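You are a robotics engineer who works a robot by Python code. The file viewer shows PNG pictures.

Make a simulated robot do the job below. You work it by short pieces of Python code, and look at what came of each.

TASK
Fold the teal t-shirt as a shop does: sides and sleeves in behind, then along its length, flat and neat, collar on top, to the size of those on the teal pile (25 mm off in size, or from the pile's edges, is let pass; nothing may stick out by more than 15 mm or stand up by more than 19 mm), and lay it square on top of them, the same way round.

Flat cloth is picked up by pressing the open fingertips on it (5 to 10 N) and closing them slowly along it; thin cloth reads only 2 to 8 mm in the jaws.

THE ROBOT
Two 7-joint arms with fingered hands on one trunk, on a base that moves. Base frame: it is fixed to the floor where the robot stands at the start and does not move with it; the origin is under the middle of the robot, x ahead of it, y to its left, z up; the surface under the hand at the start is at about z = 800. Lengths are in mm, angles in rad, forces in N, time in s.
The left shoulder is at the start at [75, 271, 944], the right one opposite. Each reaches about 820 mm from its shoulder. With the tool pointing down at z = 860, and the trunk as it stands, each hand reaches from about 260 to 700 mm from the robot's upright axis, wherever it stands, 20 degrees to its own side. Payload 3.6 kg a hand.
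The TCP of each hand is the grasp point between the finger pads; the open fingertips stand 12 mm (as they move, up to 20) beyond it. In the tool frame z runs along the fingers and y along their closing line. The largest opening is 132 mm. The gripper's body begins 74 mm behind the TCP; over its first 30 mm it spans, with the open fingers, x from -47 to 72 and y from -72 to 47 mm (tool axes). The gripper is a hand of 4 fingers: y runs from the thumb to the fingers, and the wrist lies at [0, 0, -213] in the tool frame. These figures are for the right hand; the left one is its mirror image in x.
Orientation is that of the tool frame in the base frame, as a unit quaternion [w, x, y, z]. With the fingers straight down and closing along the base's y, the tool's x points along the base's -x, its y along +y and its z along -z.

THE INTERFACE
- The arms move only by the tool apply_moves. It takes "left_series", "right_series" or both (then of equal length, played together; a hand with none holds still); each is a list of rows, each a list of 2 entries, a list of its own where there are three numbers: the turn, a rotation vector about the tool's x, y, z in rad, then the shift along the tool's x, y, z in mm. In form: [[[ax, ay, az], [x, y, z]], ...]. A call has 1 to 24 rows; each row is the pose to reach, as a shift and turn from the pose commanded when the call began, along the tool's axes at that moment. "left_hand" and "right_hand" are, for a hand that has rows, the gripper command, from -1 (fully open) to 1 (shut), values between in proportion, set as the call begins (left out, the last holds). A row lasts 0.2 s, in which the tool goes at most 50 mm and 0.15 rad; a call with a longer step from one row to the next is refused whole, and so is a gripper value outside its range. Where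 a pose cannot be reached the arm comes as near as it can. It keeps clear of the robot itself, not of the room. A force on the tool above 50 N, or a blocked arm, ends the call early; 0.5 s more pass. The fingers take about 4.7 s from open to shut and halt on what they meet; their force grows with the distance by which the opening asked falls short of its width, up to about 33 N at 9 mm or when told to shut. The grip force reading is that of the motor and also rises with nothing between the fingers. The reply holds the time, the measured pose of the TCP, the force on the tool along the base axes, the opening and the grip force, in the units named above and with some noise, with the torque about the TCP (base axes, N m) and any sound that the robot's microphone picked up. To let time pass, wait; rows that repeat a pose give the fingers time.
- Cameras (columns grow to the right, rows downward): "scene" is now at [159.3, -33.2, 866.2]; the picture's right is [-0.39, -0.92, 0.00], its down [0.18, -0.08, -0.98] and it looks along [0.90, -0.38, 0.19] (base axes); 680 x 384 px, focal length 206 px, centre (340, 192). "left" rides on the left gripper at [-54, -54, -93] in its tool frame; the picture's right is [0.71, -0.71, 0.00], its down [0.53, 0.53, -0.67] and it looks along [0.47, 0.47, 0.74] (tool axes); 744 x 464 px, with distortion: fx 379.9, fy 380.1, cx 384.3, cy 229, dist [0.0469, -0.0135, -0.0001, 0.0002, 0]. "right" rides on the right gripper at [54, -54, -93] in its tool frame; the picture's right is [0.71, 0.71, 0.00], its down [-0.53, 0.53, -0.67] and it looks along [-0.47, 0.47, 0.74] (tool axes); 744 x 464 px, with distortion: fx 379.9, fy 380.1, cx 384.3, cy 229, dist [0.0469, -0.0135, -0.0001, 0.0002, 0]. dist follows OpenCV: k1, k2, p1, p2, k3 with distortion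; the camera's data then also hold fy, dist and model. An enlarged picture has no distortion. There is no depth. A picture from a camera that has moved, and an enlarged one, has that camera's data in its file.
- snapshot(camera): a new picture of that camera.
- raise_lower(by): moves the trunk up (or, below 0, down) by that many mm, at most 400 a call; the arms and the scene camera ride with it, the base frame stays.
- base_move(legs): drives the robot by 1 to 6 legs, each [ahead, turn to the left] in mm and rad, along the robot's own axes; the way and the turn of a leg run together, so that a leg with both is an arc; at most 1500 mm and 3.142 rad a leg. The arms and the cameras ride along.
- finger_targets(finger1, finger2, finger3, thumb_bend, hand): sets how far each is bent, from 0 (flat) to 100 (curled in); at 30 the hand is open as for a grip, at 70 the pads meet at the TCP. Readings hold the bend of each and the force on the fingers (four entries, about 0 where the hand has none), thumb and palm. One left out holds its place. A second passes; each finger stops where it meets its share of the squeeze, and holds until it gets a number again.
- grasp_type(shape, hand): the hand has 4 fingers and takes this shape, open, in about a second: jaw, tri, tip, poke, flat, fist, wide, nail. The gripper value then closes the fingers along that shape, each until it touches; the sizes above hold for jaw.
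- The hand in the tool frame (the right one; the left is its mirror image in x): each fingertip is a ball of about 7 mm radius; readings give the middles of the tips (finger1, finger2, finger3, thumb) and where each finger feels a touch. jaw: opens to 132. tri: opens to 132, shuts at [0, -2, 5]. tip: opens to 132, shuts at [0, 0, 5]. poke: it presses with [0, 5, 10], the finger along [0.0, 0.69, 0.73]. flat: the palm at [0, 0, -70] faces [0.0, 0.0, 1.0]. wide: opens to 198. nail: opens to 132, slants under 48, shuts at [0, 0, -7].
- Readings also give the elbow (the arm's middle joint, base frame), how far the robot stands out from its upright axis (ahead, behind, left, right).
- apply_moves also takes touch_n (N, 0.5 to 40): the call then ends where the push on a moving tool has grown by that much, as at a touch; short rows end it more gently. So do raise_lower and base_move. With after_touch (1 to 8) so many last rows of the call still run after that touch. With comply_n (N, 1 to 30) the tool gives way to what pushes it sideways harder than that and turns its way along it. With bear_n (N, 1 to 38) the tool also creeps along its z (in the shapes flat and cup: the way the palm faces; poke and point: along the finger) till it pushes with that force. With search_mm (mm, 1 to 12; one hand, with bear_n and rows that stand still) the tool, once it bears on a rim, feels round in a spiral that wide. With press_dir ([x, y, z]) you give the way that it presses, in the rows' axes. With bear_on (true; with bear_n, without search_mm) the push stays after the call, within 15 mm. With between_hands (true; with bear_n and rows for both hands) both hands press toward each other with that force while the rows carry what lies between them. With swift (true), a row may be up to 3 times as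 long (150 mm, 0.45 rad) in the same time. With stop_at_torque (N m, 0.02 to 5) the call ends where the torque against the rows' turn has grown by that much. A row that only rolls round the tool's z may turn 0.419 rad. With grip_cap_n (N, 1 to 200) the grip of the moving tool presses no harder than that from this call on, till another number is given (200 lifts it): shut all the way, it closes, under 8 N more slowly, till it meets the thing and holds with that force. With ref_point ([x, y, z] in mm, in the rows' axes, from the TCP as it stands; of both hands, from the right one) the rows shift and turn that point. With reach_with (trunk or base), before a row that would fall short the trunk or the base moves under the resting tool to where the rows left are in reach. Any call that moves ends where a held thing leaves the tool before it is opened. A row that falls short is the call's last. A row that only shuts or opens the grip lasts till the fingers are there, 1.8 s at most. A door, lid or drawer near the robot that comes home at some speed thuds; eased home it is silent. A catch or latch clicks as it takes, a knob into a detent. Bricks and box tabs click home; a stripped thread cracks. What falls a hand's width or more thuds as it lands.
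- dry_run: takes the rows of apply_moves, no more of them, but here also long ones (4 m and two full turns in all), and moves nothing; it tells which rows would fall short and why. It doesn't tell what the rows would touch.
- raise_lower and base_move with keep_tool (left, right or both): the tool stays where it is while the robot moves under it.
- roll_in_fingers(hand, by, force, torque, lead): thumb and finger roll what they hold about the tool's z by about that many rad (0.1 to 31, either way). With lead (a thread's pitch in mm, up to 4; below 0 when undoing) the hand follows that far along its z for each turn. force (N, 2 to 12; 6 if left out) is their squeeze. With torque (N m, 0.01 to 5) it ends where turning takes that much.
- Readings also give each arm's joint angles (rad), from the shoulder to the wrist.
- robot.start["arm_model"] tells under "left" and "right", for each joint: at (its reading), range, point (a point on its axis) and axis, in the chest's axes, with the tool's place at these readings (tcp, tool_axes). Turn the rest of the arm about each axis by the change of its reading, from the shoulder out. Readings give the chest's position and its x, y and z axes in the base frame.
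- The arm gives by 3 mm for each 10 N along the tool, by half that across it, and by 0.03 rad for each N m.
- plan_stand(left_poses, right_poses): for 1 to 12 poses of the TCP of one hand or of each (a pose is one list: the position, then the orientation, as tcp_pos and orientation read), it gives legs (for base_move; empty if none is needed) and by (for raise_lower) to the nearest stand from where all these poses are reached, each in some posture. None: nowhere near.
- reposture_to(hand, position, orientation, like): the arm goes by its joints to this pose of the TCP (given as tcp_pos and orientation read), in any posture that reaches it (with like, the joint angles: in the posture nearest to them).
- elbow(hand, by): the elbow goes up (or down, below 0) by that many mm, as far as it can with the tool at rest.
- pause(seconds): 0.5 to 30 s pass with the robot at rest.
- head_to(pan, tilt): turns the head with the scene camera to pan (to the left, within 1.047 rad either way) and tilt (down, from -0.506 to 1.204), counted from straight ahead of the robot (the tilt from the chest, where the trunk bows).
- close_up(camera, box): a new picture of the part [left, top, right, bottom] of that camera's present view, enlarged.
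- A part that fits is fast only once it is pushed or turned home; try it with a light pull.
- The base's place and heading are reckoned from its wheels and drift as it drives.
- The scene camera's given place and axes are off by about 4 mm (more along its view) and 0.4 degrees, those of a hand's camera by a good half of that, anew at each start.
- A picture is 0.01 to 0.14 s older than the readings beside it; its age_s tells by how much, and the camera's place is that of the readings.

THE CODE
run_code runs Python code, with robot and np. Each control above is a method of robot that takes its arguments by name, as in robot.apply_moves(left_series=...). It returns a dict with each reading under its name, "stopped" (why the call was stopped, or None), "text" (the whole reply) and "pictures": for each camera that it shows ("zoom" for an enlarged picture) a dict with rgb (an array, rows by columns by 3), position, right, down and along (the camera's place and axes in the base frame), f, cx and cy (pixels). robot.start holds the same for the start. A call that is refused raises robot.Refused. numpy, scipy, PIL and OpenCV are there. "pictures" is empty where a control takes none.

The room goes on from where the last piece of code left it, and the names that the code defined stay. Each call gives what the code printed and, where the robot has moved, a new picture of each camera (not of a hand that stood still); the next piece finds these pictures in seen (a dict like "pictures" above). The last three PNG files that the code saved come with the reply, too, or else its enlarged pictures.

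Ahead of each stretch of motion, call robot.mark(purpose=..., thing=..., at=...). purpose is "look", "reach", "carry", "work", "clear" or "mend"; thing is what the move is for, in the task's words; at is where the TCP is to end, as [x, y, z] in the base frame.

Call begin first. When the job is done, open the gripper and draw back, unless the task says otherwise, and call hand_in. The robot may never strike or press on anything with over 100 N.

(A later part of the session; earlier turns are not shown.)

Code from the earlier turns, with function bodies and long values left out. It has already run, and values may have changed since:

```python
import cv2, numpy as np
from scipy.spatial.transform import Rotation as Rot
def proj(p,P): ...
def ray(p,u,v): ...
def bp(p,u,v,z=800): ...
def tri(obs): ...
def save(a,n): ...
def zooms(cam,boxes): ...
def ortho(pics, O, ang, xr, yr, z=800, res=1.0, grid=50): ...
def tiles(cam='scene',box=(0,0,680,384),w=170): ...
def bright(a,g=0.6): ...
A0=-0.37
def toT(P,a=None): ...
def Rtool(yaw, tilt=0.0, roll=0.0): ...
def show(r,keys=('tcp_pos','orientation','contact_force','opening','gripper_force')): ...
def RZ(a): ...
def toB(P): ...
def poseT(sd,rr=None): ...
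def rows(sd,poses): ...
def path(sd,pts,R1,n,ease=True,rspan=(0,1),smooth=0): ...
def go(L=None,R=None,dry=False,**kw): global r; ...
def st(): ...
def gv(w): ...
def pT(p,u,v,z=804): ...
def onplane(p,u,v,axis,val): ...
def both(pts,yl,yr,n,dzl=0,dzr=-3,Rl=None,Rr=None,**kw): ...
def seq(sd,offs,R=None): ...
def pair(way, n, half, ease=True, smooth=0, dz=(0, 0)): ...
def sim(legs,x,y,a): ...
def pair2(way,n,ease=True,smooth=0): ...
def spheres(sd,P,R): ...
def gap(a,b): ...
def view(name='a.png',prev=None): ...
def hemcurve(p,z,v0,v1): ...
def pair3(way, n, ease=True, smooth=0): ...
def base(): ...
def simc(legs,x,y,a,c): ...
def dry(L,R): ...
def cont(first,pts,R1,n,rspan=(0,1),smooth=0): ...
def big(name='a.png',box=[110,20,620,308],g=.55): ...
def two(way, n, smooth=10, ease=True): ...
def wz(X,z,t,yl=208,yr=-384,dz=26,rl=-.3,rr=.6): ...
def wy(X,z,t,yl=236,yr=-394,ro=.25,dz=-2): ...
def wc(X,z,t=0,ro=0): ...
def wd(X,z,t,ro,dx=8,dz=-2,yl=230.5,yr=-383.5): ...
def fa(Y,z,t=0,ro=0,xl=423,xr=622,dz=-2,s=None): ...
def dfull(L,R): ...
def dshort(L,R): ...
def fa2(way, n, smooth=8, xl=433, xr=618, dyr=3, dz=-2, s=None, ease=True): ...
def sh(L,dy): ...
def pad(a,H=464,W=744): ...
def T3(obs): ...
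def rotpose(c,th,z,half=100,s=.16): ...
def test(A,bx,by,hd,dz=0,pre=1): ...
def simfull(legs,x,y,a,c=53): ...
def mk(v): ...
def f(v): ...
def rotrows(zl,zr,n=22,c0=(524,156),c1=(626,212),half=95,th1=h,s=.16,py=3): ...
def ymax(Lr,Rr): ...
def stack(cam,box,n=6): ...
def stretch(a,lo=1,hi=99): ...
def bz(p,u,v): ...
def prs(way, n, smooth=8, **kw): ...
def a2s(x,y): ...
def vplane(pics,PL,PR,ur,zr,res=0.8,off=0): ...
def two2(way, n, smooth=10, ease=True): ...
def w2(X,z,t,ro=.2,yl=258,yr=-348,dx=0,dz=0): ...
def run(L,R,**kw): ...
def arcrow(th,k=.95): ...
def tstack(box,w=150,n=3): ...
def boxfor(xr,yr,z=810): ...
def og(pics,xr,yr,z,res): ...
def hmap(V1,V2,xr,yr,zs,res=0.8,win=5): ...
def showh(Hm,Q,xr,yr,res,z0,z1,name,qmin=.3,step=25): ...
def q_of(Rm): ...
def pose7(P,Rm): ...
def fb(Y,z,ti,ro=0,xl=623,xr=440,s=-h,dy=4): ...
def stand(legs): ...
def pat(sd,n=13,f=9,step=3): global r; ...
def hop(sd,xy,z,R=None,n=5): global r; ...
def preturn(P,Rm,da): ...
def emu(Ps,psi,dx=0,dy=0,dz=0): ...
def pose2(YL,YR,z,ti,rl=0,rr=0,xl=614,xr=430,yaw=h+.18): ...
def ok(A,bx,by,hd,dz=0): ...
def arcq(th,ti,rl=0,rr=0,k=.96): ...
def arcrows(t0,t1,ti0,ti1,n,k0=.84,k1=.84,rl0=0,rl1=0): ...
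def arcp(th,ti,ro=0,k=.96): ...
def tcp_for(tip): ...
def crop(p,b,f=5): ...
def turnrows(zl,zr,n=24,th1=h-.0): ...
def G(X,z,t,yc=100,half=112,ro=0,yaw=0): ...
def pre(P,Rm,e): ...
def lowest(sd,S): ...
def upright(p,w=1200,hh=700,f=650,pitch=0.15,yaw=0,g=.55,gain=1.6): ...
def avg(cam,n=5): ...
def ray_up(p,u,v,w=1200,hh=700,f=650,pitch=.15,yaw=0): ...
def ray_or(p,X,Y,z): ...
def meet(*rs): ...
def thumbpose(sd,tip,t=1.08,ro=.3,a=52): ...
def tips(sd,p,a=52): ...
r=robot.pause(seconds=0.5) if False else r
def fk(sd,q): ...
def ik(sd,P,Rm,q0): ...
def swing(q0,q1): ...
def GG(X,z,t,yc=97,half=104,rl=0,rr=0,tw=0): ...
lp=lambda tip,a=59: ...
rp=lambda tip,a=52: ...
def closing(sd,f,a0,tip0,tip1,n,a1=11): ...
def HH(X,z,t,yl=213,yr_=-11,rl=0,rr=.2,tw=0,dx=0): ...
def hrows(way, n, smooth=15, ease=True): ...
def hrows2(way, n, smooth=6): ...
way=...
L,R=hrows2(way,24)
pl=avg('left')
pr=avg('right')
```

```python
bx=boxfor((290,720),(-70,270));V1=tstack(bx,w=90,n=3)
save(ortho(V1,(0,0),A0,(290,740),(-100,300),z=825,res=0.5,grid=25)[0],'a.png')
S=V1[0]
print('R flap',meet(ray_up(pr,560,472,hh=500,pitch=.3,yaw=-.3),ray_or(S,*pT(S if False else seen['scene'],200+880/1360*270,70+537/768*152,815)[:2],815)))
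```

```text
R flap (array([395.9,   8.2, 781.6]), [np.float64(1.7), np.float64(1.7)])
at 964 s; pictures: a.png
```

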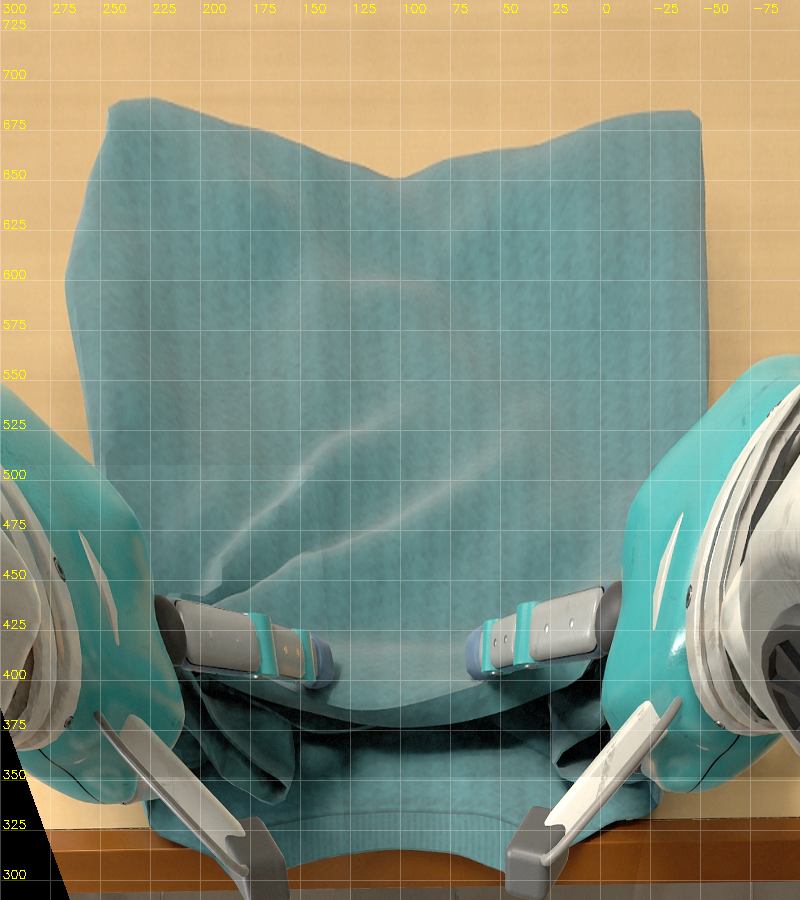

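```python
L=seq('left',[[-2,0,0],[-5,1,0],[-8,1,-1],[-10,1,-1]]);R=seq('right',[[-2,0,0],[-4,0,0],[-7,0,0],[-8,0,0]]);run(L,R)
robot.mark(purpose='clear',thing='teal t-shirt (let go of the hem)',at=toB([290,100,900]).round().tolist())
offs=[[1,0,1],[3,0,3],[4,0,5],[5,0,7],[5,0,9],[3,0,11],[-3,0,12],[-14,0,12],[-28,0,12],[-43,0,12],[-58,0,14],[-70,0,19],[-78,0,27],[-82,0,36],[-84,0,42]]
run(seq('left',offs),seq('right',offs),left_hand=gv(44),right_hand=gv(44))
z1=big('c.png',[200,70,470,222],.55)
pl=avg('left');pr=avg('right')
save(np.vstack([upright(pl,yaw=.2,hh=500,pitch=.4),upright(pr,yaw=-.2,hh=500,pitch=.4)]),'b.png')
```

```text
t 965.1 stopped None chest [-36.7, 100.2, 1217.8]
  left [373.4 216.6 841.5] z [ 0.72 -0.   -0.7 ] y [0.7  0.01 0.72] F [ 1.5 -1.3  0.3] open 0.0 grip 32.4 ff [0.0, 0.1, 0.0, 0.0, 0.1, 0.0]
  right [376.3 -11.2 840.7] z [ 0.71  0.04 -0.7 ] y [ 0.7  -0.    0.71] F [ 1.1  1.3 -0.9] open 0.0 grip 32.9 ff [0.0, 0.0, 0.1, 0.0, 0.0, 0.0]
  > left joints allow a turn about the tool's z of: [2.793, -3.84]
  > right joints allow a turn about the tool's z of: [1.396, -5.411]
  > stops so far: 1
t 968.6 stopped None chest [-37.2, 100.0, 1218.1]
  left [288.9 216.7 883.8] z [ 0.72  0.   -0.7 ] y [0.7  0.01 0.72] F [ 0.6 -0.2  0.1] open 45.6 grip 0.0 ff [0.1, 0.0, 0.0, 0.0, 0.1, 0.0]
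  right [291.  -11.7 882.7] z [ 0.71  0.04 -0.7 ] y [ 0.7  -0.    0.71] F [ 1.2  0.9 -1.1] open 44.5 grip 0.2 ff [0.0, 0.1, 0.0, 0.0, 0.1, 0.1]
  > left joints allow a turn about the tool's z of: [1.047, -3.84]
  > right joints allow a turn about the tool's z of: [1.571, -5.411]
  > stops so far: 1
at 969 s; pictures: scene, right, left, c.png, b.png
```

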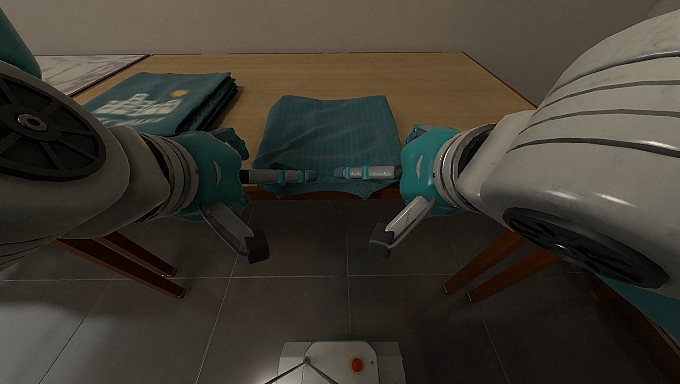

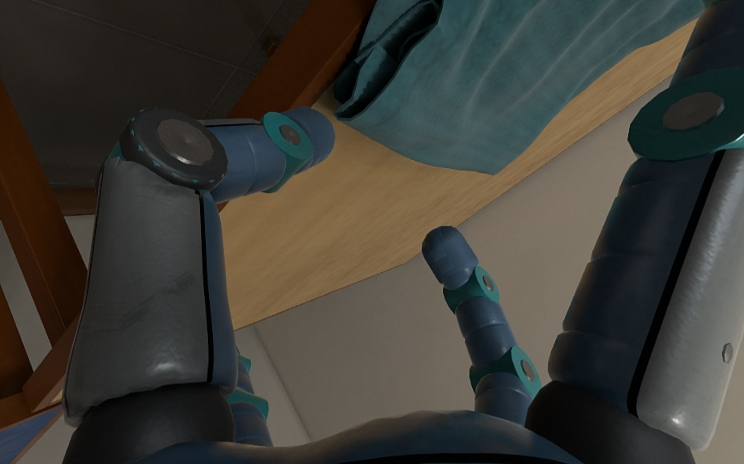

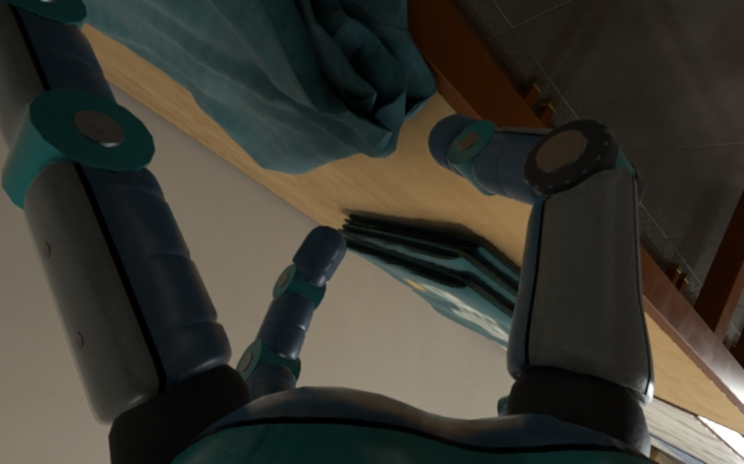

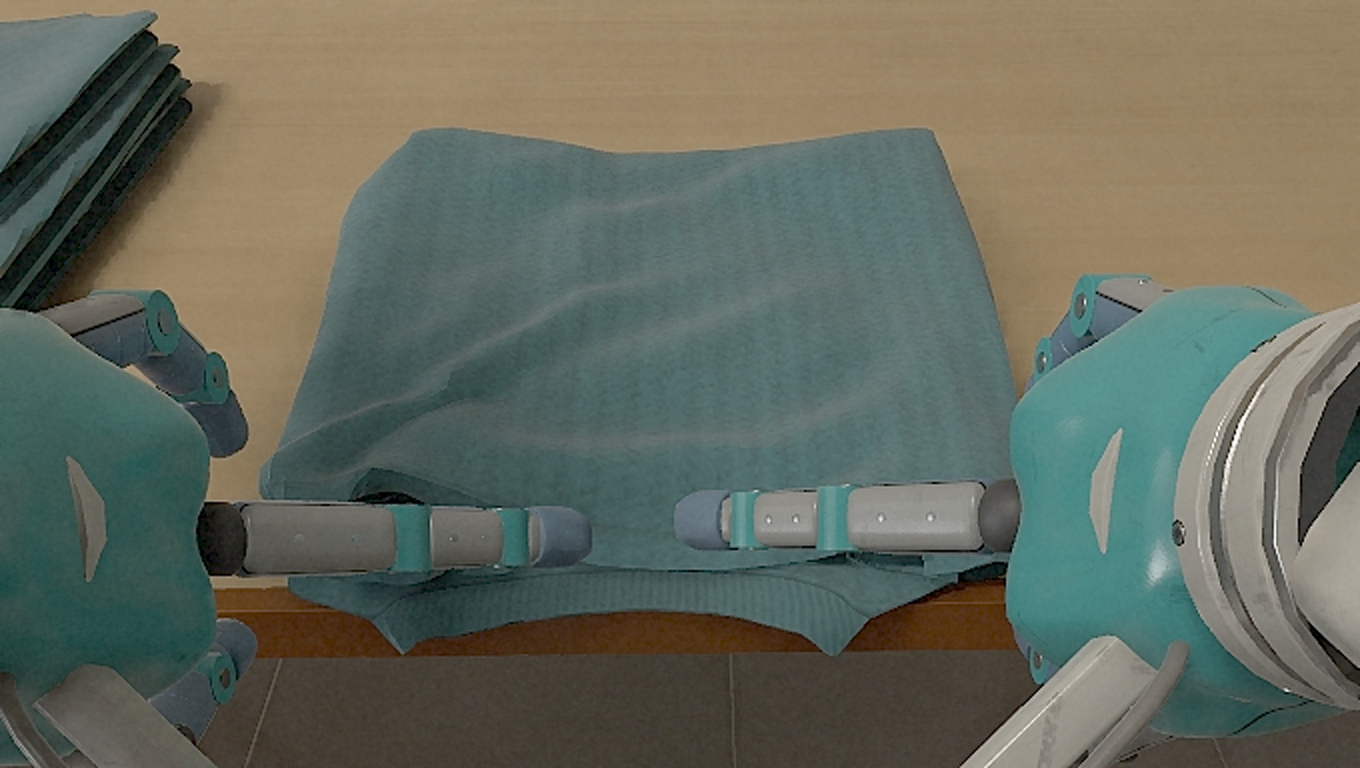

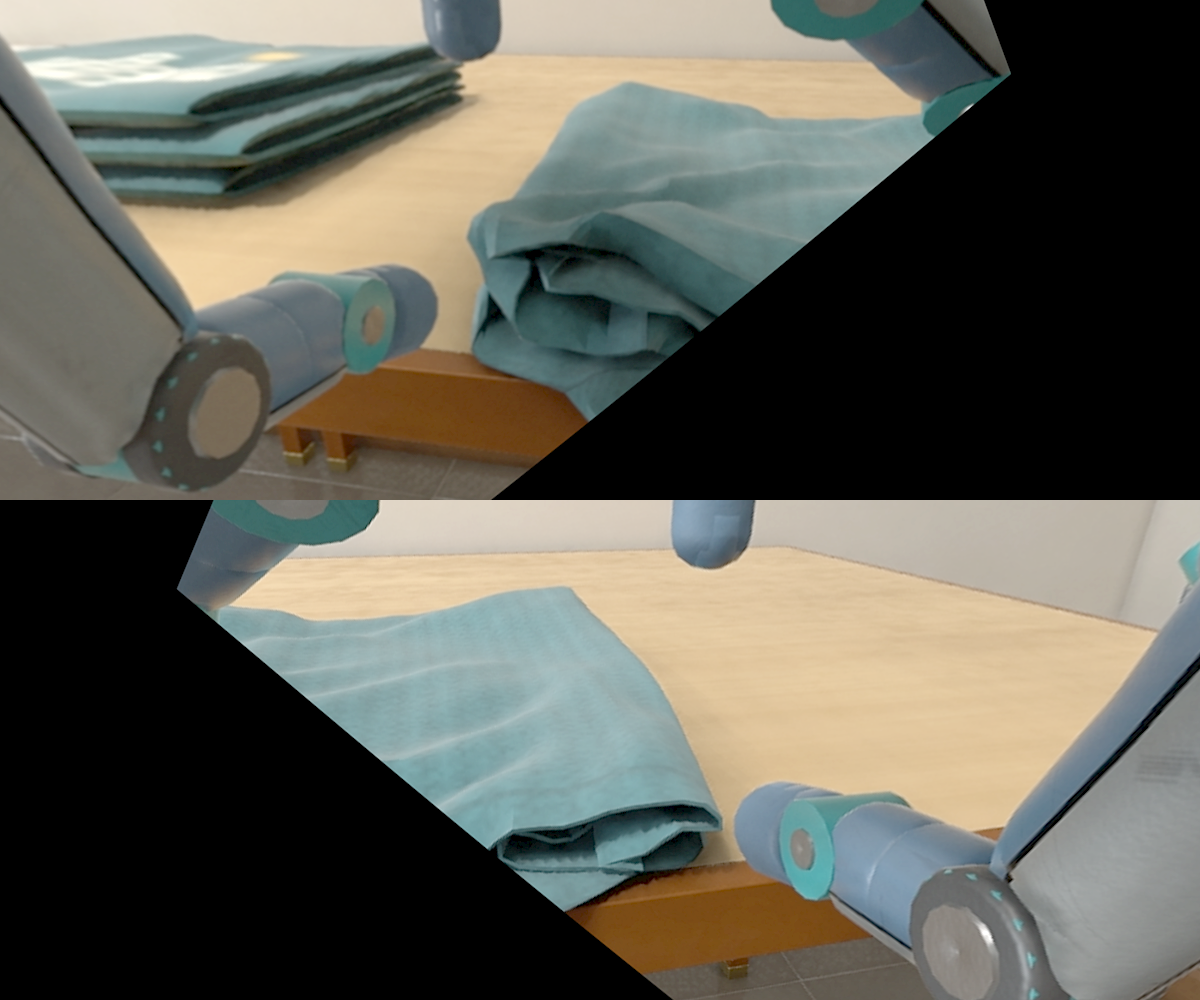

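```python
b=base()
press=[(( np.array([458,205,880.]),Rtool(0,.2)),(np.array([476,-5,880.]),Rtool(0,.2))),((np.array([458,205,822.]),Rtool(0)),(np.array([476,-5,822.]),Rtool(0))),((np.array([423,205,822.]),Rtool(0)),(np.array([441,-5,822.]),Rtool(0))),((np.array([400,205,900.]),Rtool(0,.3)),(np.array([410,-5,900.]),Rtool(0,.3)))]
K=lambda X,z,t:GG(X,z,t,100,105)
grip=[K(280,880,.9),K(280,830,1.05),K(345,830,1.05),K(347,842,1.05)]
lift=[K(430,1030,.9),K(560,1125,.7),K(560,1190,.5)]
print(test(press+grip+lift,*b))
for bx_ in (20,60,100,140):
  for dz in (0,80):
    sh=b[0]-bx_
    lay=[K(440+sh,1165,.2),K(500+sh,1110,.1),K(600+sh,1000,0),K(705+sh,895,0),K(800+sh,885,.3)]
    A=grip[-1:]+lift+[((p[0]-[0,0,dz],p[1]),(q[0]-[0,0,dz],q[1])) for p,q in lay]
    print(bx_,dz,test(A,*b)[:230])
```

```text
every row is in reach
20 0 left row 8, 9  row 8: the arm is stretched short by 83.0 mm and 0.0 rad | right row 8, 9  row 8: the arm is stretched short by 97.0 mm and 0.0 rad
20 80 left row 8, 9  row 8: the arm is stretched short by 100.0 mm and 0.0 rad | right row 8, 9  row 8: the arm is stretched short by 113.0 mm and 0.0 rad
60 0 left row 8, 9  row 8: the arm is stretched short by 34.0 mm and 0.0 rad | right row 8, 9  row 8: the arm is stretched short by 47.0 mm and 0.0 rad
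60 80 left row 8, 9  row 8: the arm is stretched short by 56.0 mm and 0.0 rad | right row 8, 9  row 8: the arm is stretched short by 68.0 mm and 0.0 rad
100 0 left row 9  row 9: the arm is stretched short by 61.0 mm and 0.192 rad | right row 9  row 9: the arm is stretched short by 94.0 mm and 0.297 rad
100 80 left row 8, 9  row 8: the arm is stretched short by 13.0 mm and 0.0 rad | right row 8, 9  row 8: the arm is stretched short by 25.0 mm and 0.0 rad
140 0 every row is in reach
140 80 left row 9  row 9: the arm is stretched short by 25.0 mm and 0.07 rad | right row 9  row 9: the arm is stretched short by 54.0 mm and 0.175 rad
at 969 s; pictures: scene
```

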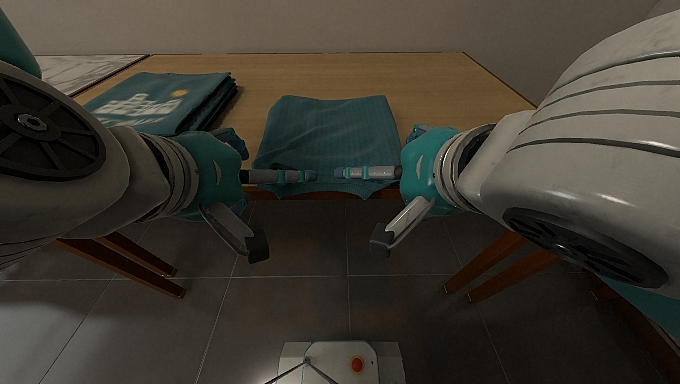

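```python
robot.mark(purpose='work',thing='teal t-shirt (slide the pack until its open end overhangs)',at=toB([430,100,821]).round().tolist())
L=path('left',[[340,212,915],[445,207,900],[457,206,850]],Rtool(0),16,smooth=20,rspan=(0,.7))
R=path('right',[[345,-10,915],[463,-7,900],[476,-7,850]],Rtool(0),16,smooth=20,rspan=(0,.7))
print([ (p[0]+p[1]@np.array([0,-min(73,29+2.8*i),5]))[[0,2]].round().tolist() for i,p in enumerate(L)])
run(L,R,left_hand=-1,right_hand=-1)
go(seq('left',[[0,0,-3*i] for i in range(1,11)]),seq('right',[[0,0,-3*i] for i in range(1,11)]),touch_n=4)
offs=[[0,0,0]]*4+[[-3,0,0],[-8,0,0],[-15,0,0],[-22,0,0],[-28,0,0],[-33,0,0],[-35,0,0]]
go(seq('left',offs),seq('right',offs),bear_n=6)
z1=big('c.png',[200,70,470,222],.55)
```

```text
[[276.0, 863.0], [281.0, 867.0], [290.0, 875.0], [300.0, 883.0], [309.0, 889.0], [320.0, 891.0], [331.0, 892.0], [342.0, 892.0], [353.0, 893.0], [365.0, 895.0], [376.0, 895.0], [384.0, 888.0], [387.0, 875.0], [388.0, 860.0], [388.0, 850.0], [386.0, 845.0]]
t 972.3 stopped None chest [-36.8, 99.9, 1217.9]
  left [457.1 205.7 849.3] z [-0. -0. -1.] y [ 1.  0. -0.] F [ 0.  -0.1  0.3] open 132.0 grip 0.1 ff [0.1, 0.0, 0.0, 0.0, 0.0, 0.1]
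  right [476.5  -6.  850.2] z [ 0. -0. -1.] y [1. 0. 0.] F [ 0.3  0.4 -0.3] open 131.1 grip 0.0 ff [0.0, 0.0, 0.0, 0.0, 0.1, 0.0]
  > left joints allow a turn about the tool's z of: [0.698, -5.585]
  > right joints allow a turn about the tool's z of: [1.92, -3.665]
  > stops so far: 1
t 975.1 stopped stopped in row 10 (left hand): the force on the tool changed by as much as was asked; the commanded pose now lies on the row's line, as far along as the tool got chest [-37.1, 100.0, 1217.9]
  left [457.5 205.7 823.2] z [ 0. -0. -1.] y [1. 0. 0.] F [ 0.  -0.3  3.1] open 131.1 grip 0.1 ff [0.0, 0.1, 0.0, 0.1, 0.0, 0.0]
  right [476.1  -6.6 823.4] z [-0. -0. -1.] y [ 1.  0. -0.] F [0.4 0.3 1.2] open 131.7 grip 0.0 ff [0.1, 0.1, 0.0, 0.0, 0.0, 0.0]
  > left joints allow a turn about the tool's z of: [0.698, -5.585]
  > right joints allow a turn about the tool's z of: [2.094, -3.665]
  > stops so far: 1
  > stopped in row 10 (left hand): the force on the tool changed by as much as was asked; the commanded pose now lies on the row's line, as far along as the tool got
t 977.8 stopped None chest [-37.1, 100.1, 1217.9]
  left [423.6 204.9 821.9] z [ 0. -0. -1.] y [1. 0. 0.] F [ 2.  -0.6  4.7] open 130.0 grip 0.0 ff [0.1, 0.0, 0.1, 0.1, 0.0, 0.1]
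  right [442.7  -6.1 819.4] z [ 0.  0. -1.] y [1. 0. 0.] F [2.7 0.5 6.7] open 131.4 grip 0.0 ff [0.0, 0.0, 0.1, 0.0, 0.0, 0.1]
  > left joints allow a turn about the tool's z of: [0.873, -5.411]
  > right joints allow a turn about the tool's z of: [1.222, -3.84]
  > stops so far: 1
at 978 s; pictures: scene, right, left, c.png
```

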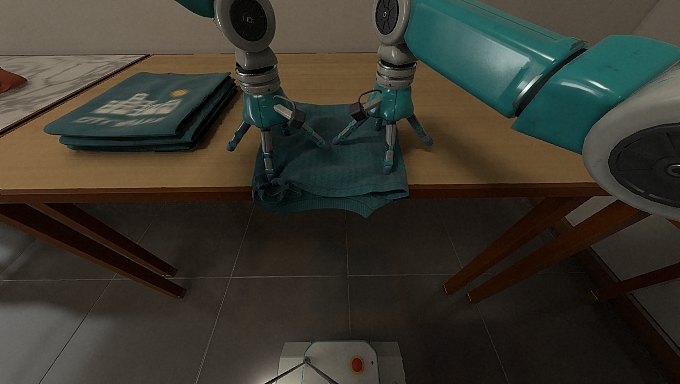

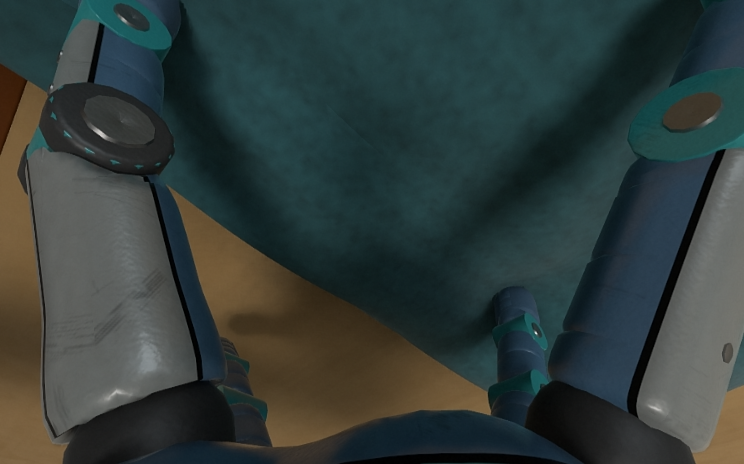

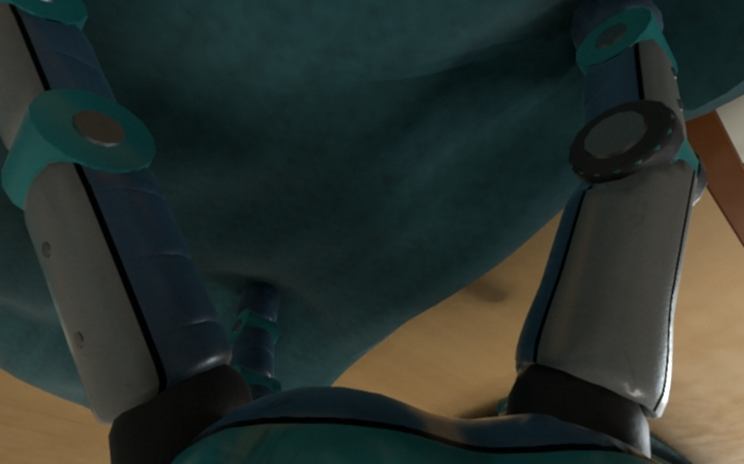

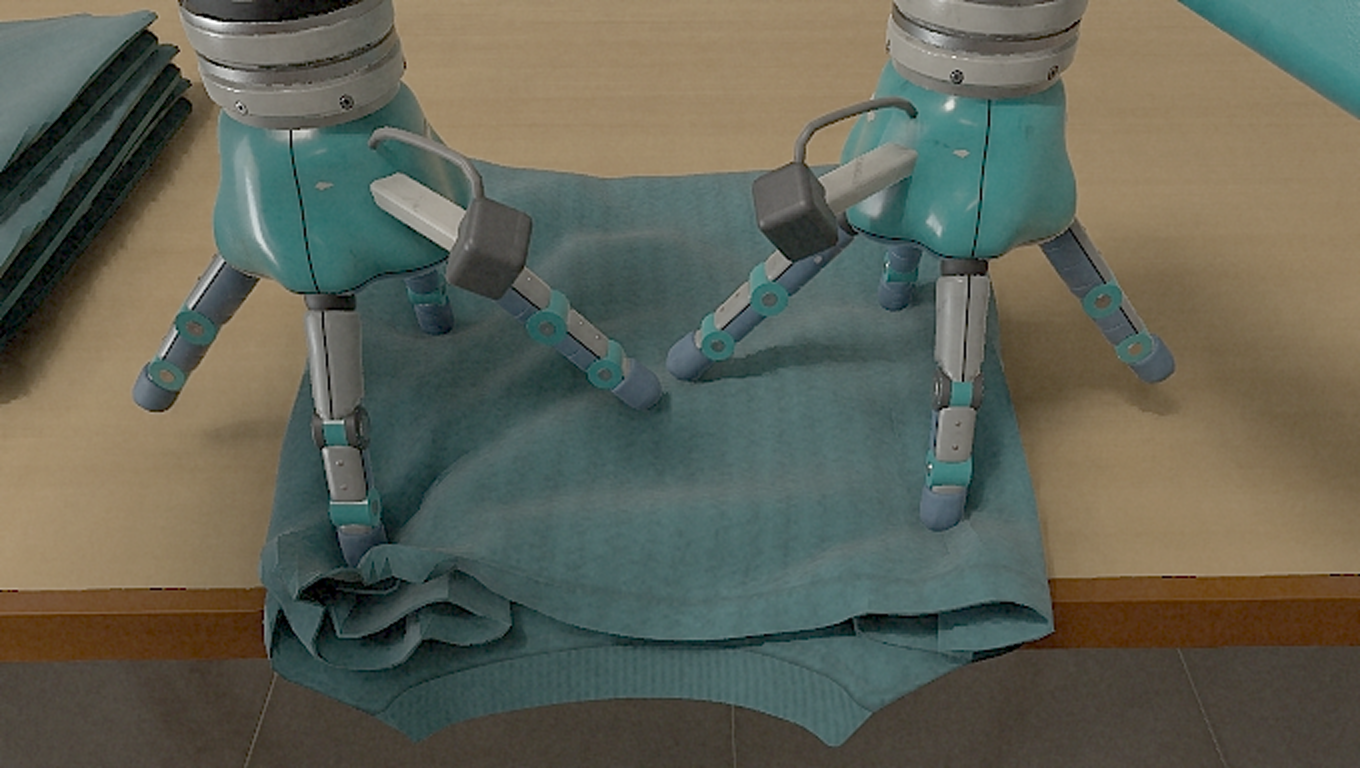

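```python
bx=boxfor((260,420),(-70,270));V1=tstack(bx,w=70,n=3)
save(ortho(V1,(0,0),A0,(260,420),(-70,280),z=812,res=0.3,grid=25)[0],'a.png')
c=stack('scene',[245,165,320,220],6);save(cv2.resize(bright(np.clip(c['f32']*2.2,0,255),.6),None,fx=1.6,fy=1.6),'c.png')
```

```text
at 978 s; pictures: a.png, c.png
```

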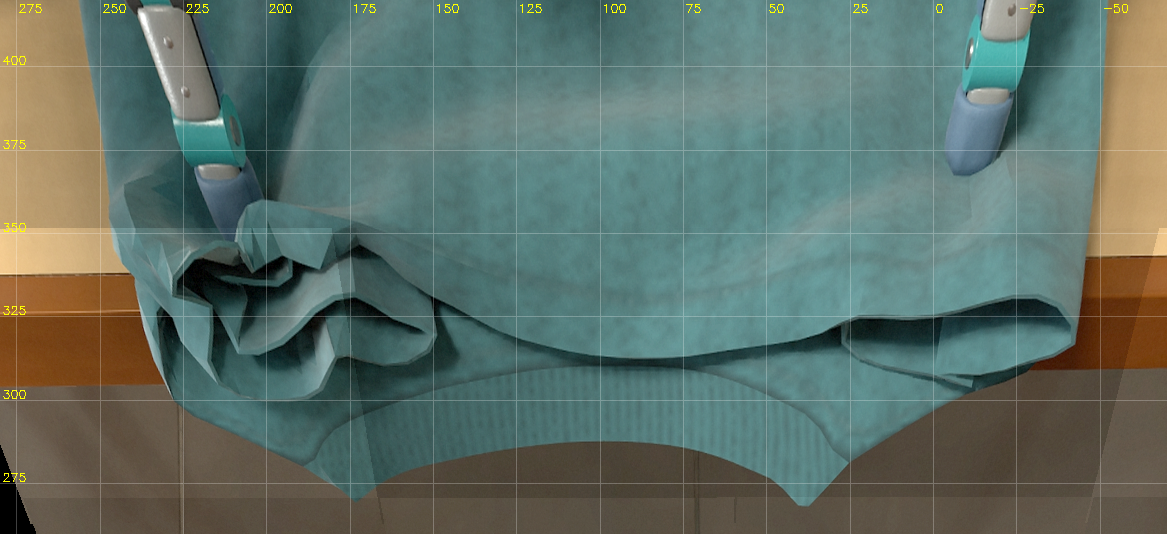

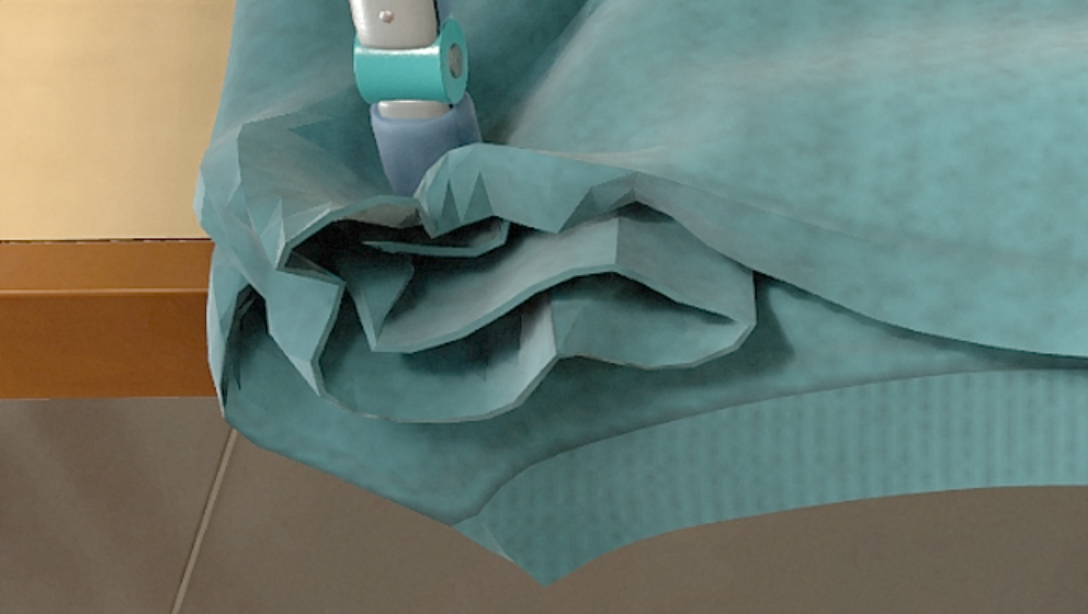

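```python
robot.mark(purpose='reach',thing='teal t-shirt (all layers at the shoulders)',at=toB([343,100,835]).round().tolist())
lp=lambda tip,a=65:thumbpose('left',tip,t=1.03,ro=0,a=a)
rp=lambda tip,a=57:thumbpose('right',tip,t=1.03,ro=.22,a=a)
l1=lp([245,207,770]);r1=rp([245,-5,772])
PL=poseT('left')[0];PR=poseT('right')[0]
L=path('left',[PL+[0,0,45],[370,207,915],[285,207,900],l1[0]],l1[1],22,smooth=22,rspan=(.15,.85))
R=path('right',[PR+[0,0,45],[380,-8,915],[285,-8,900],r1[0]],r1[1],22,smooth=22,rspan=(.15,.85))
print([ (p[0]+p[1]@np.array([0,-73,5]))[[0,2]].round().tolist() for i,p in enumerate(L)])
print([ (p[0]+p[1]@np.array([0,73,5]))[[0,2]].round().tolist() for i,p in enumerate(L)])
print(dshort(L,R))
```

```text
[[351.0, 821.0], [351.0, 831.0], [350.0, 844.0], [347.0, 857.0], [342.0, 862.0], [334.0, 867.0], [325.0, 871.0], [317.0, 875.0], [308.0, 877.0], [298.0, 875.0], [288.0, 871.0], [278.0, 864.0], [268.0, 858.0], [258.0, 851.0], [250.0, 844.0], [246.0, 833.0], [245.0, 820.0], [247.0, 804.0], [245.0, 790.0], [243.0, 777.0], [242.0, 768.0], [241.0, 763.0]]
[[497.0, 822.0], [497.0, 831.0], [496.0, 844.0], [493.0, 857.0], [488.0, 874.0], [479.0, 889.0], [468.0, 903.0], [456.0, 918.0], [444.0, 929.0], [430.0, 938.0], [415.0, 943.0], [399.0, 945.0], [383.0, 948.0], [366.0, 949.0], [351.0, 949.0], [338.0, 946.0], [329.0, 939.0], [322.0, 929.0], [320.0, 916.0], [318.0, 902.0], [317.0, 893.0], [316.0, 888.0]]
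every row is in reach
at 978 s; pictures: scene
```

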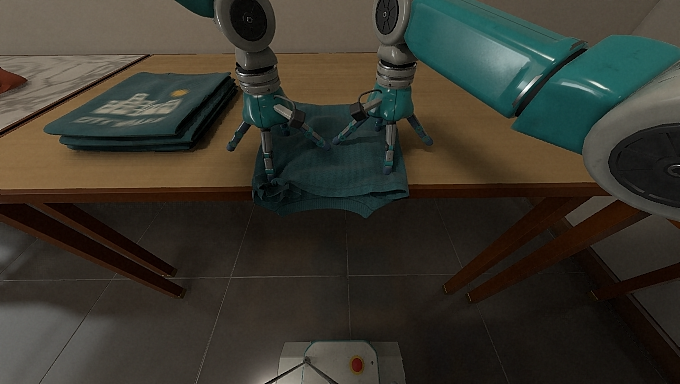

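```python
run(L,R)
pl=avg('left');pr=avg('right')
save(np.vstack([upright(pl,yaw=.15,hh=500,pitch=.2),upright(pr,yaw=-.15,hh=500,pitch=.2)]),'b.png')
bx=boxfor((260,660),(-70,270));V1=tstack(bx,w=90,n=3)
save(ortho(V1,(0,0),A0,(250,700),(-100,300),z=820,res=0.5,grid=25)[0],'a.png')
```

```text
t 983.3 stopped None chest [-37.4, 100.1, 1217.6]
  left [271.9 208.6 826.4] z [ 0.85 -0.   -0.52] y [ 0.52 -0.    0.85] F [ 0.8 -0.5  0.6] open 130.9 grip 0.1 ff [0.0, 0.0, 0.1, 0.0, 0.1, 0.1]
  right [268.8  -6.  821. ] z [ 0.84  0.22 -0.5 ] y [0.52 0.01 0.86] F [ 1.4  0.9 -2. ] open 131.2 grip 0.1 ff [0.0, 0.0, 0.0, 0.1, 0.0, 0.0]
  > left joints allow a turn about the tool's z of: [0.349, -3.316]
  > right joints allow a turn about the tool's z of: [1.92, -5.934]
  > stops so far: 1
at 983 s; pictures: scene, right, left, b.png, a.png
```

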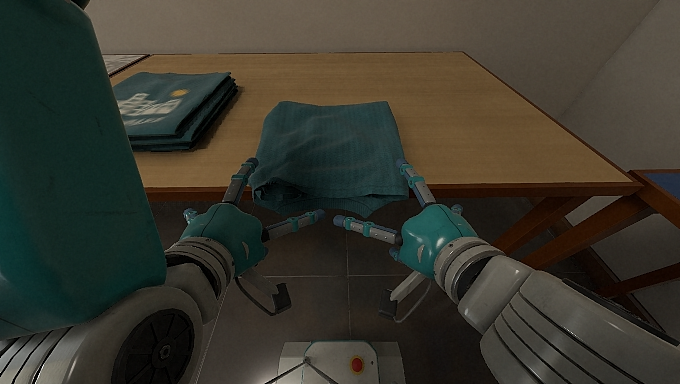

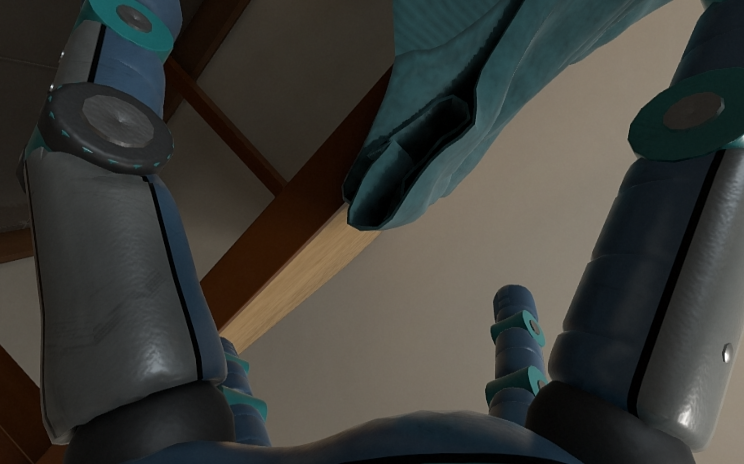

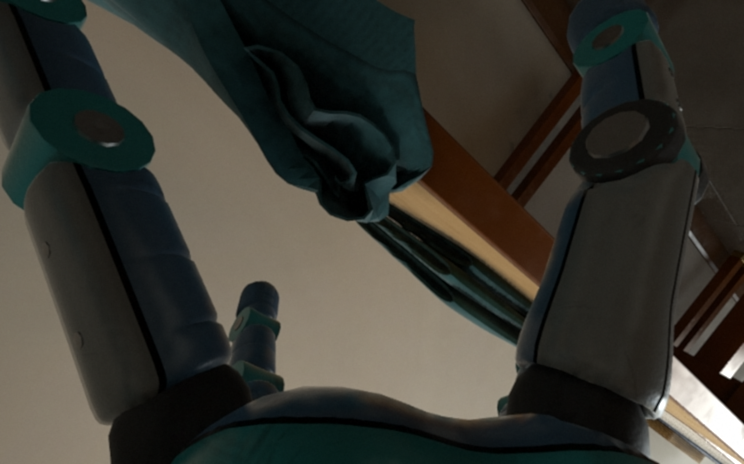

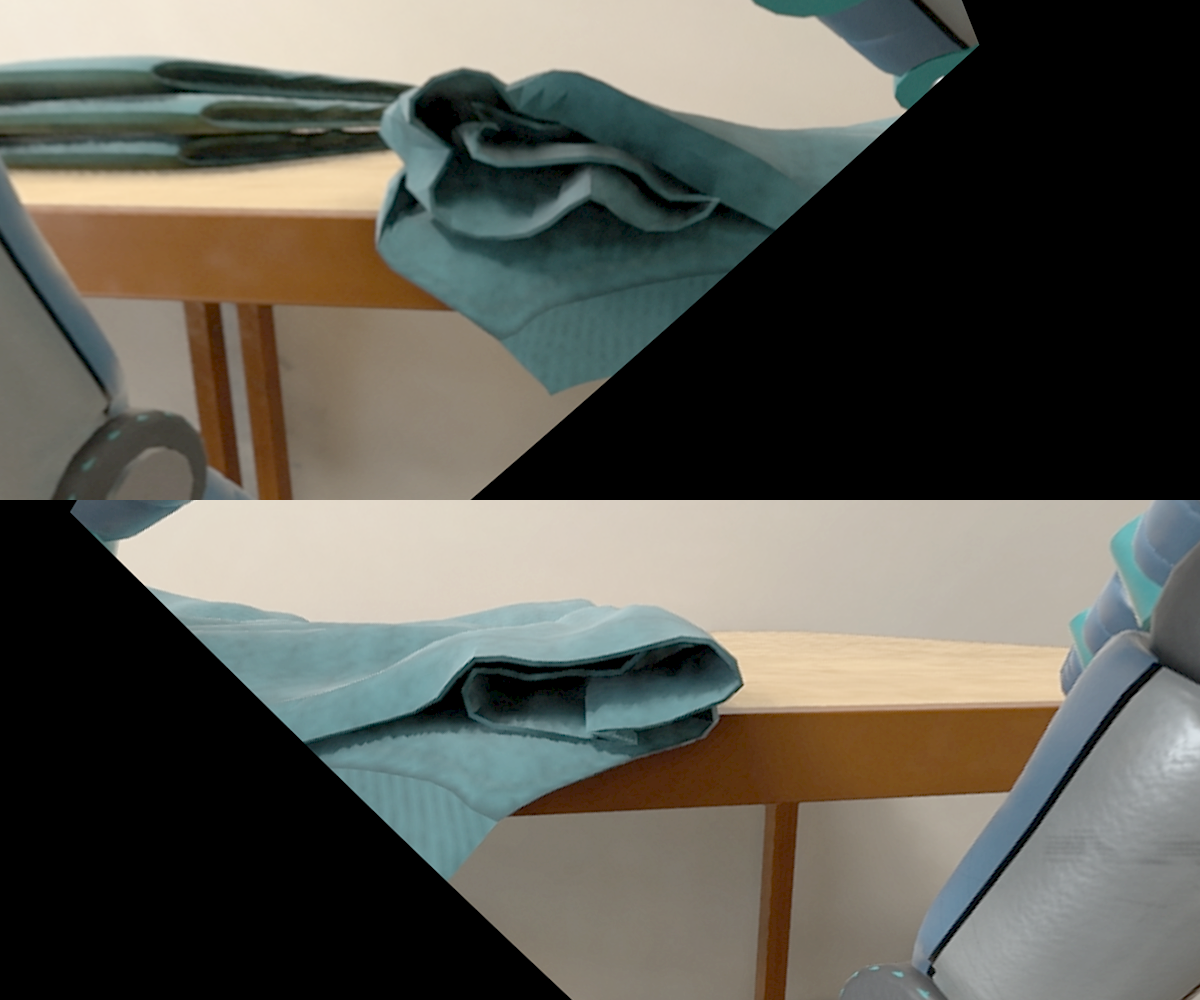

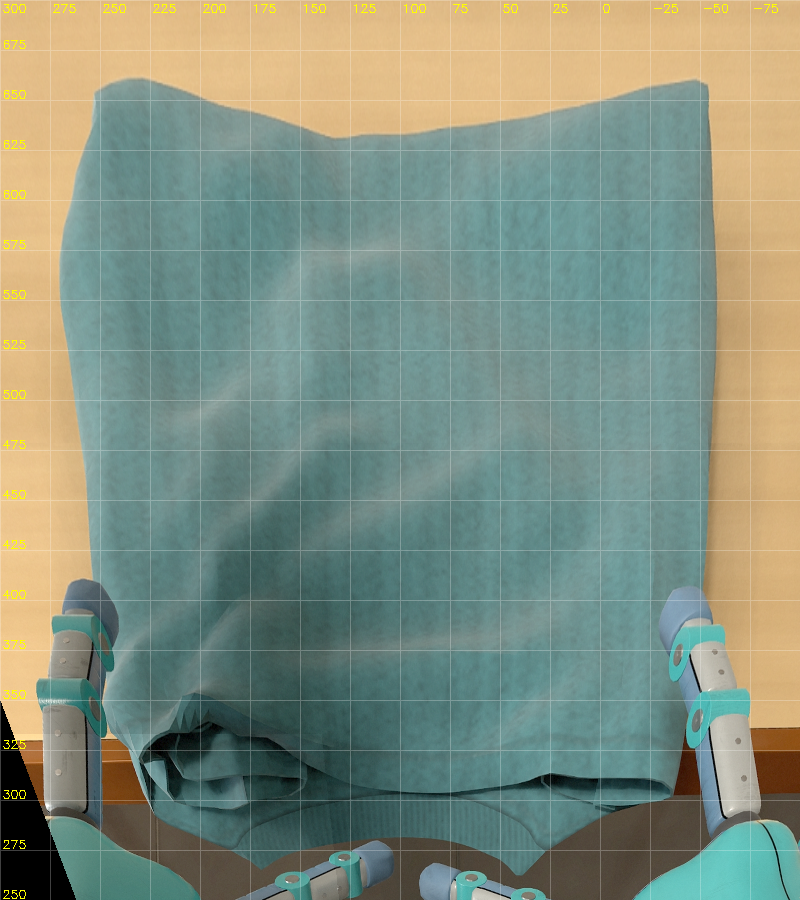

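```python
def campose(sd,P,Rm):
    p=dict(seen[sd]);P0,R0=poseT(sd)
    M=RZ(A0)@Rm@R0.T@RZ(-A0)
    pos=toB(P+Rm@R0.T@(toT(p['position'])-P0))
    p.update(position=pos,right=M@np.array(p['right']),down=M@np.array(p['down']),along=M@np.array(p['along']));return p
cR=campose('right',np.array([442.7,-6.1,819.4]),Rtool(0));cL=campose('left',np.array([423.6,204.9,821.9]),Rtool(0))
print(toT(cR['position']),toT(cL['position']))
for z in (810,820,830):
    print('R',z,[pT(cR,u,v,z)[:2].tolist() for u,v in [(30,90),(170,188),(260,248),(360,302),(490,392)]])
    print('L',z,[pT(cL,u,v,z)[:2].tolist() for u,v in [(690,110),(562,208),(480,275),(400,328),(332,385)]])
cR2=campose('right',np.array([291-33,-11.7,882.7]),Rtool(0,.8,.04));cL2=campose('left',np.array([288.9-33,216.7,883.8]),Rtool(0,.8,0))
for z in (820,830,840):
    print('R2',z,[pT(cR2,u,v,z)[:2].tolist() for u,v in [(345,122),(385,148),(420,163),(492,175)]])
    print('L2',z,[pT(cL2,u,v,z)[:2].tolist() for u,v in [(385,156),(360,153),(300,168),(275,171)]])
S=V1[0];o=toT(S['position'])
for z in (815,825,835,845):
    k=(o[2]-z)/(o[2]-820)
    print('scene',z,[(np.round(o[:2]+(np.array(q)-o[:2])*k)).tolist() for q in [(420,253),(480,259),(560,270),(650,252),(420,-53),(480,-56),(560,-58),(655,-54)]])
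```

```text
[389.57430826  47.09691282 913.02109455] [371.41025538 151.46046677 913.74343659]
R 810 [[352.4, -50.3], [392.4, -55.6], [428.5, -58.9], [478.1, -56.8], [589.2, -65.6]]
L 810 [[345.2, 245.9], [387.0, 253.5], [427.6, 262.6], [476.9, 267.1], [543.7, 280.8]]
R 820 [[356.0, -40.8], [392.2, -45.6], [424.7, -48.6], [469.5, -46.7], [569.8, -54.7]]
L 820 [[347.7, 236.8], [385.5, 243.7], [422.2, 251.9], [466.8, 255.9], [527.1, 268.3]]
R 830 [[359.6, -31.4], [391.9, -35.6], [421.0, -38.3], [460.9, -36.6], [550.5, -43.7]]
L 830 [[350.2, 227.7], [384.0, 233.9], [416.7, 241.2], [456.6, 244.8], [510.5, 255.8]]
R2 820 [[315.5, -31.4], [375.7, -43.2], [451.8, -52.4], [736.4, -57.4]]
L2 820 [[387.9, 261.4], [417.4, 255.3], [598.7, 266.5], [726.6, 268.6]]
R2 830 [[297.6, -23.8], [351.2, -34.4], [419.0, -42.5], [672.4, -47.0]]
L2 830 [[362.0, 250.6], [388.2, 245.1], [549.5, 255.1], [663.2, 257.0]]
R2 840 [[279.7, -16.2], [326.8, -25.5], [386.1, -32.6], [608.4, -36.6]]
L2 840 [[336.0, 239.7], [359.0, 234.9], [500.2, 243.7], [599.7, 245.3]]
scene 815 [[426.0, 256.0], [487.0, 262.0], [569.0, 274.0], [661.0, 255.0], [426.0, -55.0], [487.0, -59.0], [569.0, -61.0], [666.0, -56.0]]
scene 825 [[414.0, 250.0], [473.0, 256.0], [551.0, 266.0], [639.0, 249.0], [414.0, -51.0], [473.0, -53.0], [551.0, -55.0], [644.0, -52.0]]
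scene 835 [[401.0, 243.0], [458.0, 249.0], [533.0, 259.0], [618.0, 242.0], [401.0, -46.0], [458.0, -48.0], [533.0, -50.0], [623.0, -47.0]]
scene 845 [[389.0, 237.0], [443.0, 242.0], [516.0, 252.0], [597.0, 236.0], [389.0, -41.0], [443.0, -43.0], [516.0, -45.0], [602.0, -42.0]]
at 983 s; pictures: none, as the robot has not moved
```

```python
kw=dict(hh=500,pitch=.2)
print('L neck base',meet(ray_up(pl,508,338,yaw=.15,**kw),ray_or(S,279,181,820)))
print('L neck tip',meet(ray_up(pl,552,393,yaw=.15,**kw),ray_or(S,266,169,820)))
print('L corner',meet(ray_up(pl,380,255,yaw=.15,**kw),ray_or(S,294,222,820)))
print('L panel',meet(ray_up(pl,520,100,yaw=.15,**kw),ray_or(S,338,200,820)))
print('R neck base',meet(ray_up(pr,497,320,yaw=-.15,**kw),ray_or(S,277,26,820)))
print('R corner',meet(ray_up(pr,712,235,yaw=-.15,**kw),ray_or(S,299,-26,820)))
print('R panel',meet(ray_up(pr,600,160,yaw=-.15,**kw),ray_or(S,312,0,820)))
```

```text
L neck base (array([309.9, 198.2, 777.7]), [np.float64(1.4), np.float64(1.4)])
L neck tip (array([301.6, 186.6, 768.2]), [np.float64(0.5), np.float64(0.5)])
L corner (array([312.8, 233.4, 796.6]), [np.float64(0.9), np.float64(0.9)])
L panel (array([324.8, 196.7, 833.5]), [np.float64(2.6), np.float64(2.6)])
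R neck base (array([302.7,  23.2, 782.9]), [np.float64(4.6), np.float64(4.6)])
R corner (array([317.1, -32.1, 798.2]), [np.float64(2.5), np.float64(2.5)])
R panel (array([3.133e+02, 4.000e-01, 8.184e+02]), [np.float64(0.9), np.float64(0.9)])
at 983 s; pictures: none, as the robot has not moved
```

```python
lp=lambda tip,a=70:thumbpose('left',tip,t=1.03,ro=0,a=a)
rp=lambda tip,a=60:thumbpose('right',tip,t=1.03,ro=.22,a=a)
L=path('left',[lp([290,203,761])[0],lp([323,202,763])[0],lp([323,201,795])[0],lp([325,200,818])[0]],None,17,smooth=5)
R=path('right',[rp([290,0,768])[0],rp([322,1,770])[0],rp([322,1,797])[0],rp([324,1,817])[0]],None,17,smooth=5)
for i in (8,10,16): print(tips('left',L[i],70).tolist(),tips('right',R[i],60).tolist())
run(L,R,left_hand=gv(126),right_hand=gv(106))
pl=avg('left');pr=avg('right')
save(np.vstack([upright(pl,yaw=.35,hh=500,pitch=.4),upright(pr,yaw=-.2,hh=500,pitch=.4)]),'b.png')
z1=big('c.png',[210,110,460,251],.55)
```

```text
[[338.0, 298.0, 830.0], [386.0, 202.0, 882.0], [337.0, 106.0, 829.0], [313.0, 203.0, 763.0]] [[311.0, 91.0, 838.0], [372.0, 1.0, 872.0], [347.0, -96.0, 817.0], [310.0, 0.0, 769.0]]
[[347.0, 298.0, 840.0], [396.0, 201.0, 892.0], [347.0, 106.0, 839.0], [322.0, 202.0, 772.0]] [[323.0, 92.0, 843.0], [384.0, 1.0, 878.0], [359.0, -96.0, 823.0], [322.0, 1.0, 775.0]]
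[[349.0, 296.0, 886.0], [398.0, 200.0, 938.0], [349.0, 104.0, 885.0], [324.0, 200.0, 818.0]] [[325.0, 92.0, 886.0], [386.0, 1.0, 920.0], [361.0, -96.0, 865.0], [324.0, 1.0, 817.0]]
t 987.3 stopped None chest [-37.2, 99.9, 1218.0]
  left [357.1 200.2 881. ] z [ 0.85 -0.   -0.52] y [ 0.52 -0.    0.85] F [ 0.9 -0.4  0.3] open 126.6 grip 0.1 ff [0.1, 0.1, 0.0, 0.0, 0.0, 0.0]
  right [ 3.506e+02 -4.000e-01  8.708e+02] z [ 0.84  0.21 -0.5 ] y [0.52 0.01 0.86] F [ 1.3  0.8 -2.2] open 106.2 grip 0.1 ff [0.0, 0.1, 0.1, 0.0, 0.0, 0.0]
  > left joints allow a turn about the tool's z of: [0.524, -3.491]
  > right joints allow a turn about the tool's z of: [1.571, -5.585]
  > stops so far: 1
at 987 s; pictures: scene, right, left, b.png, c.png
```

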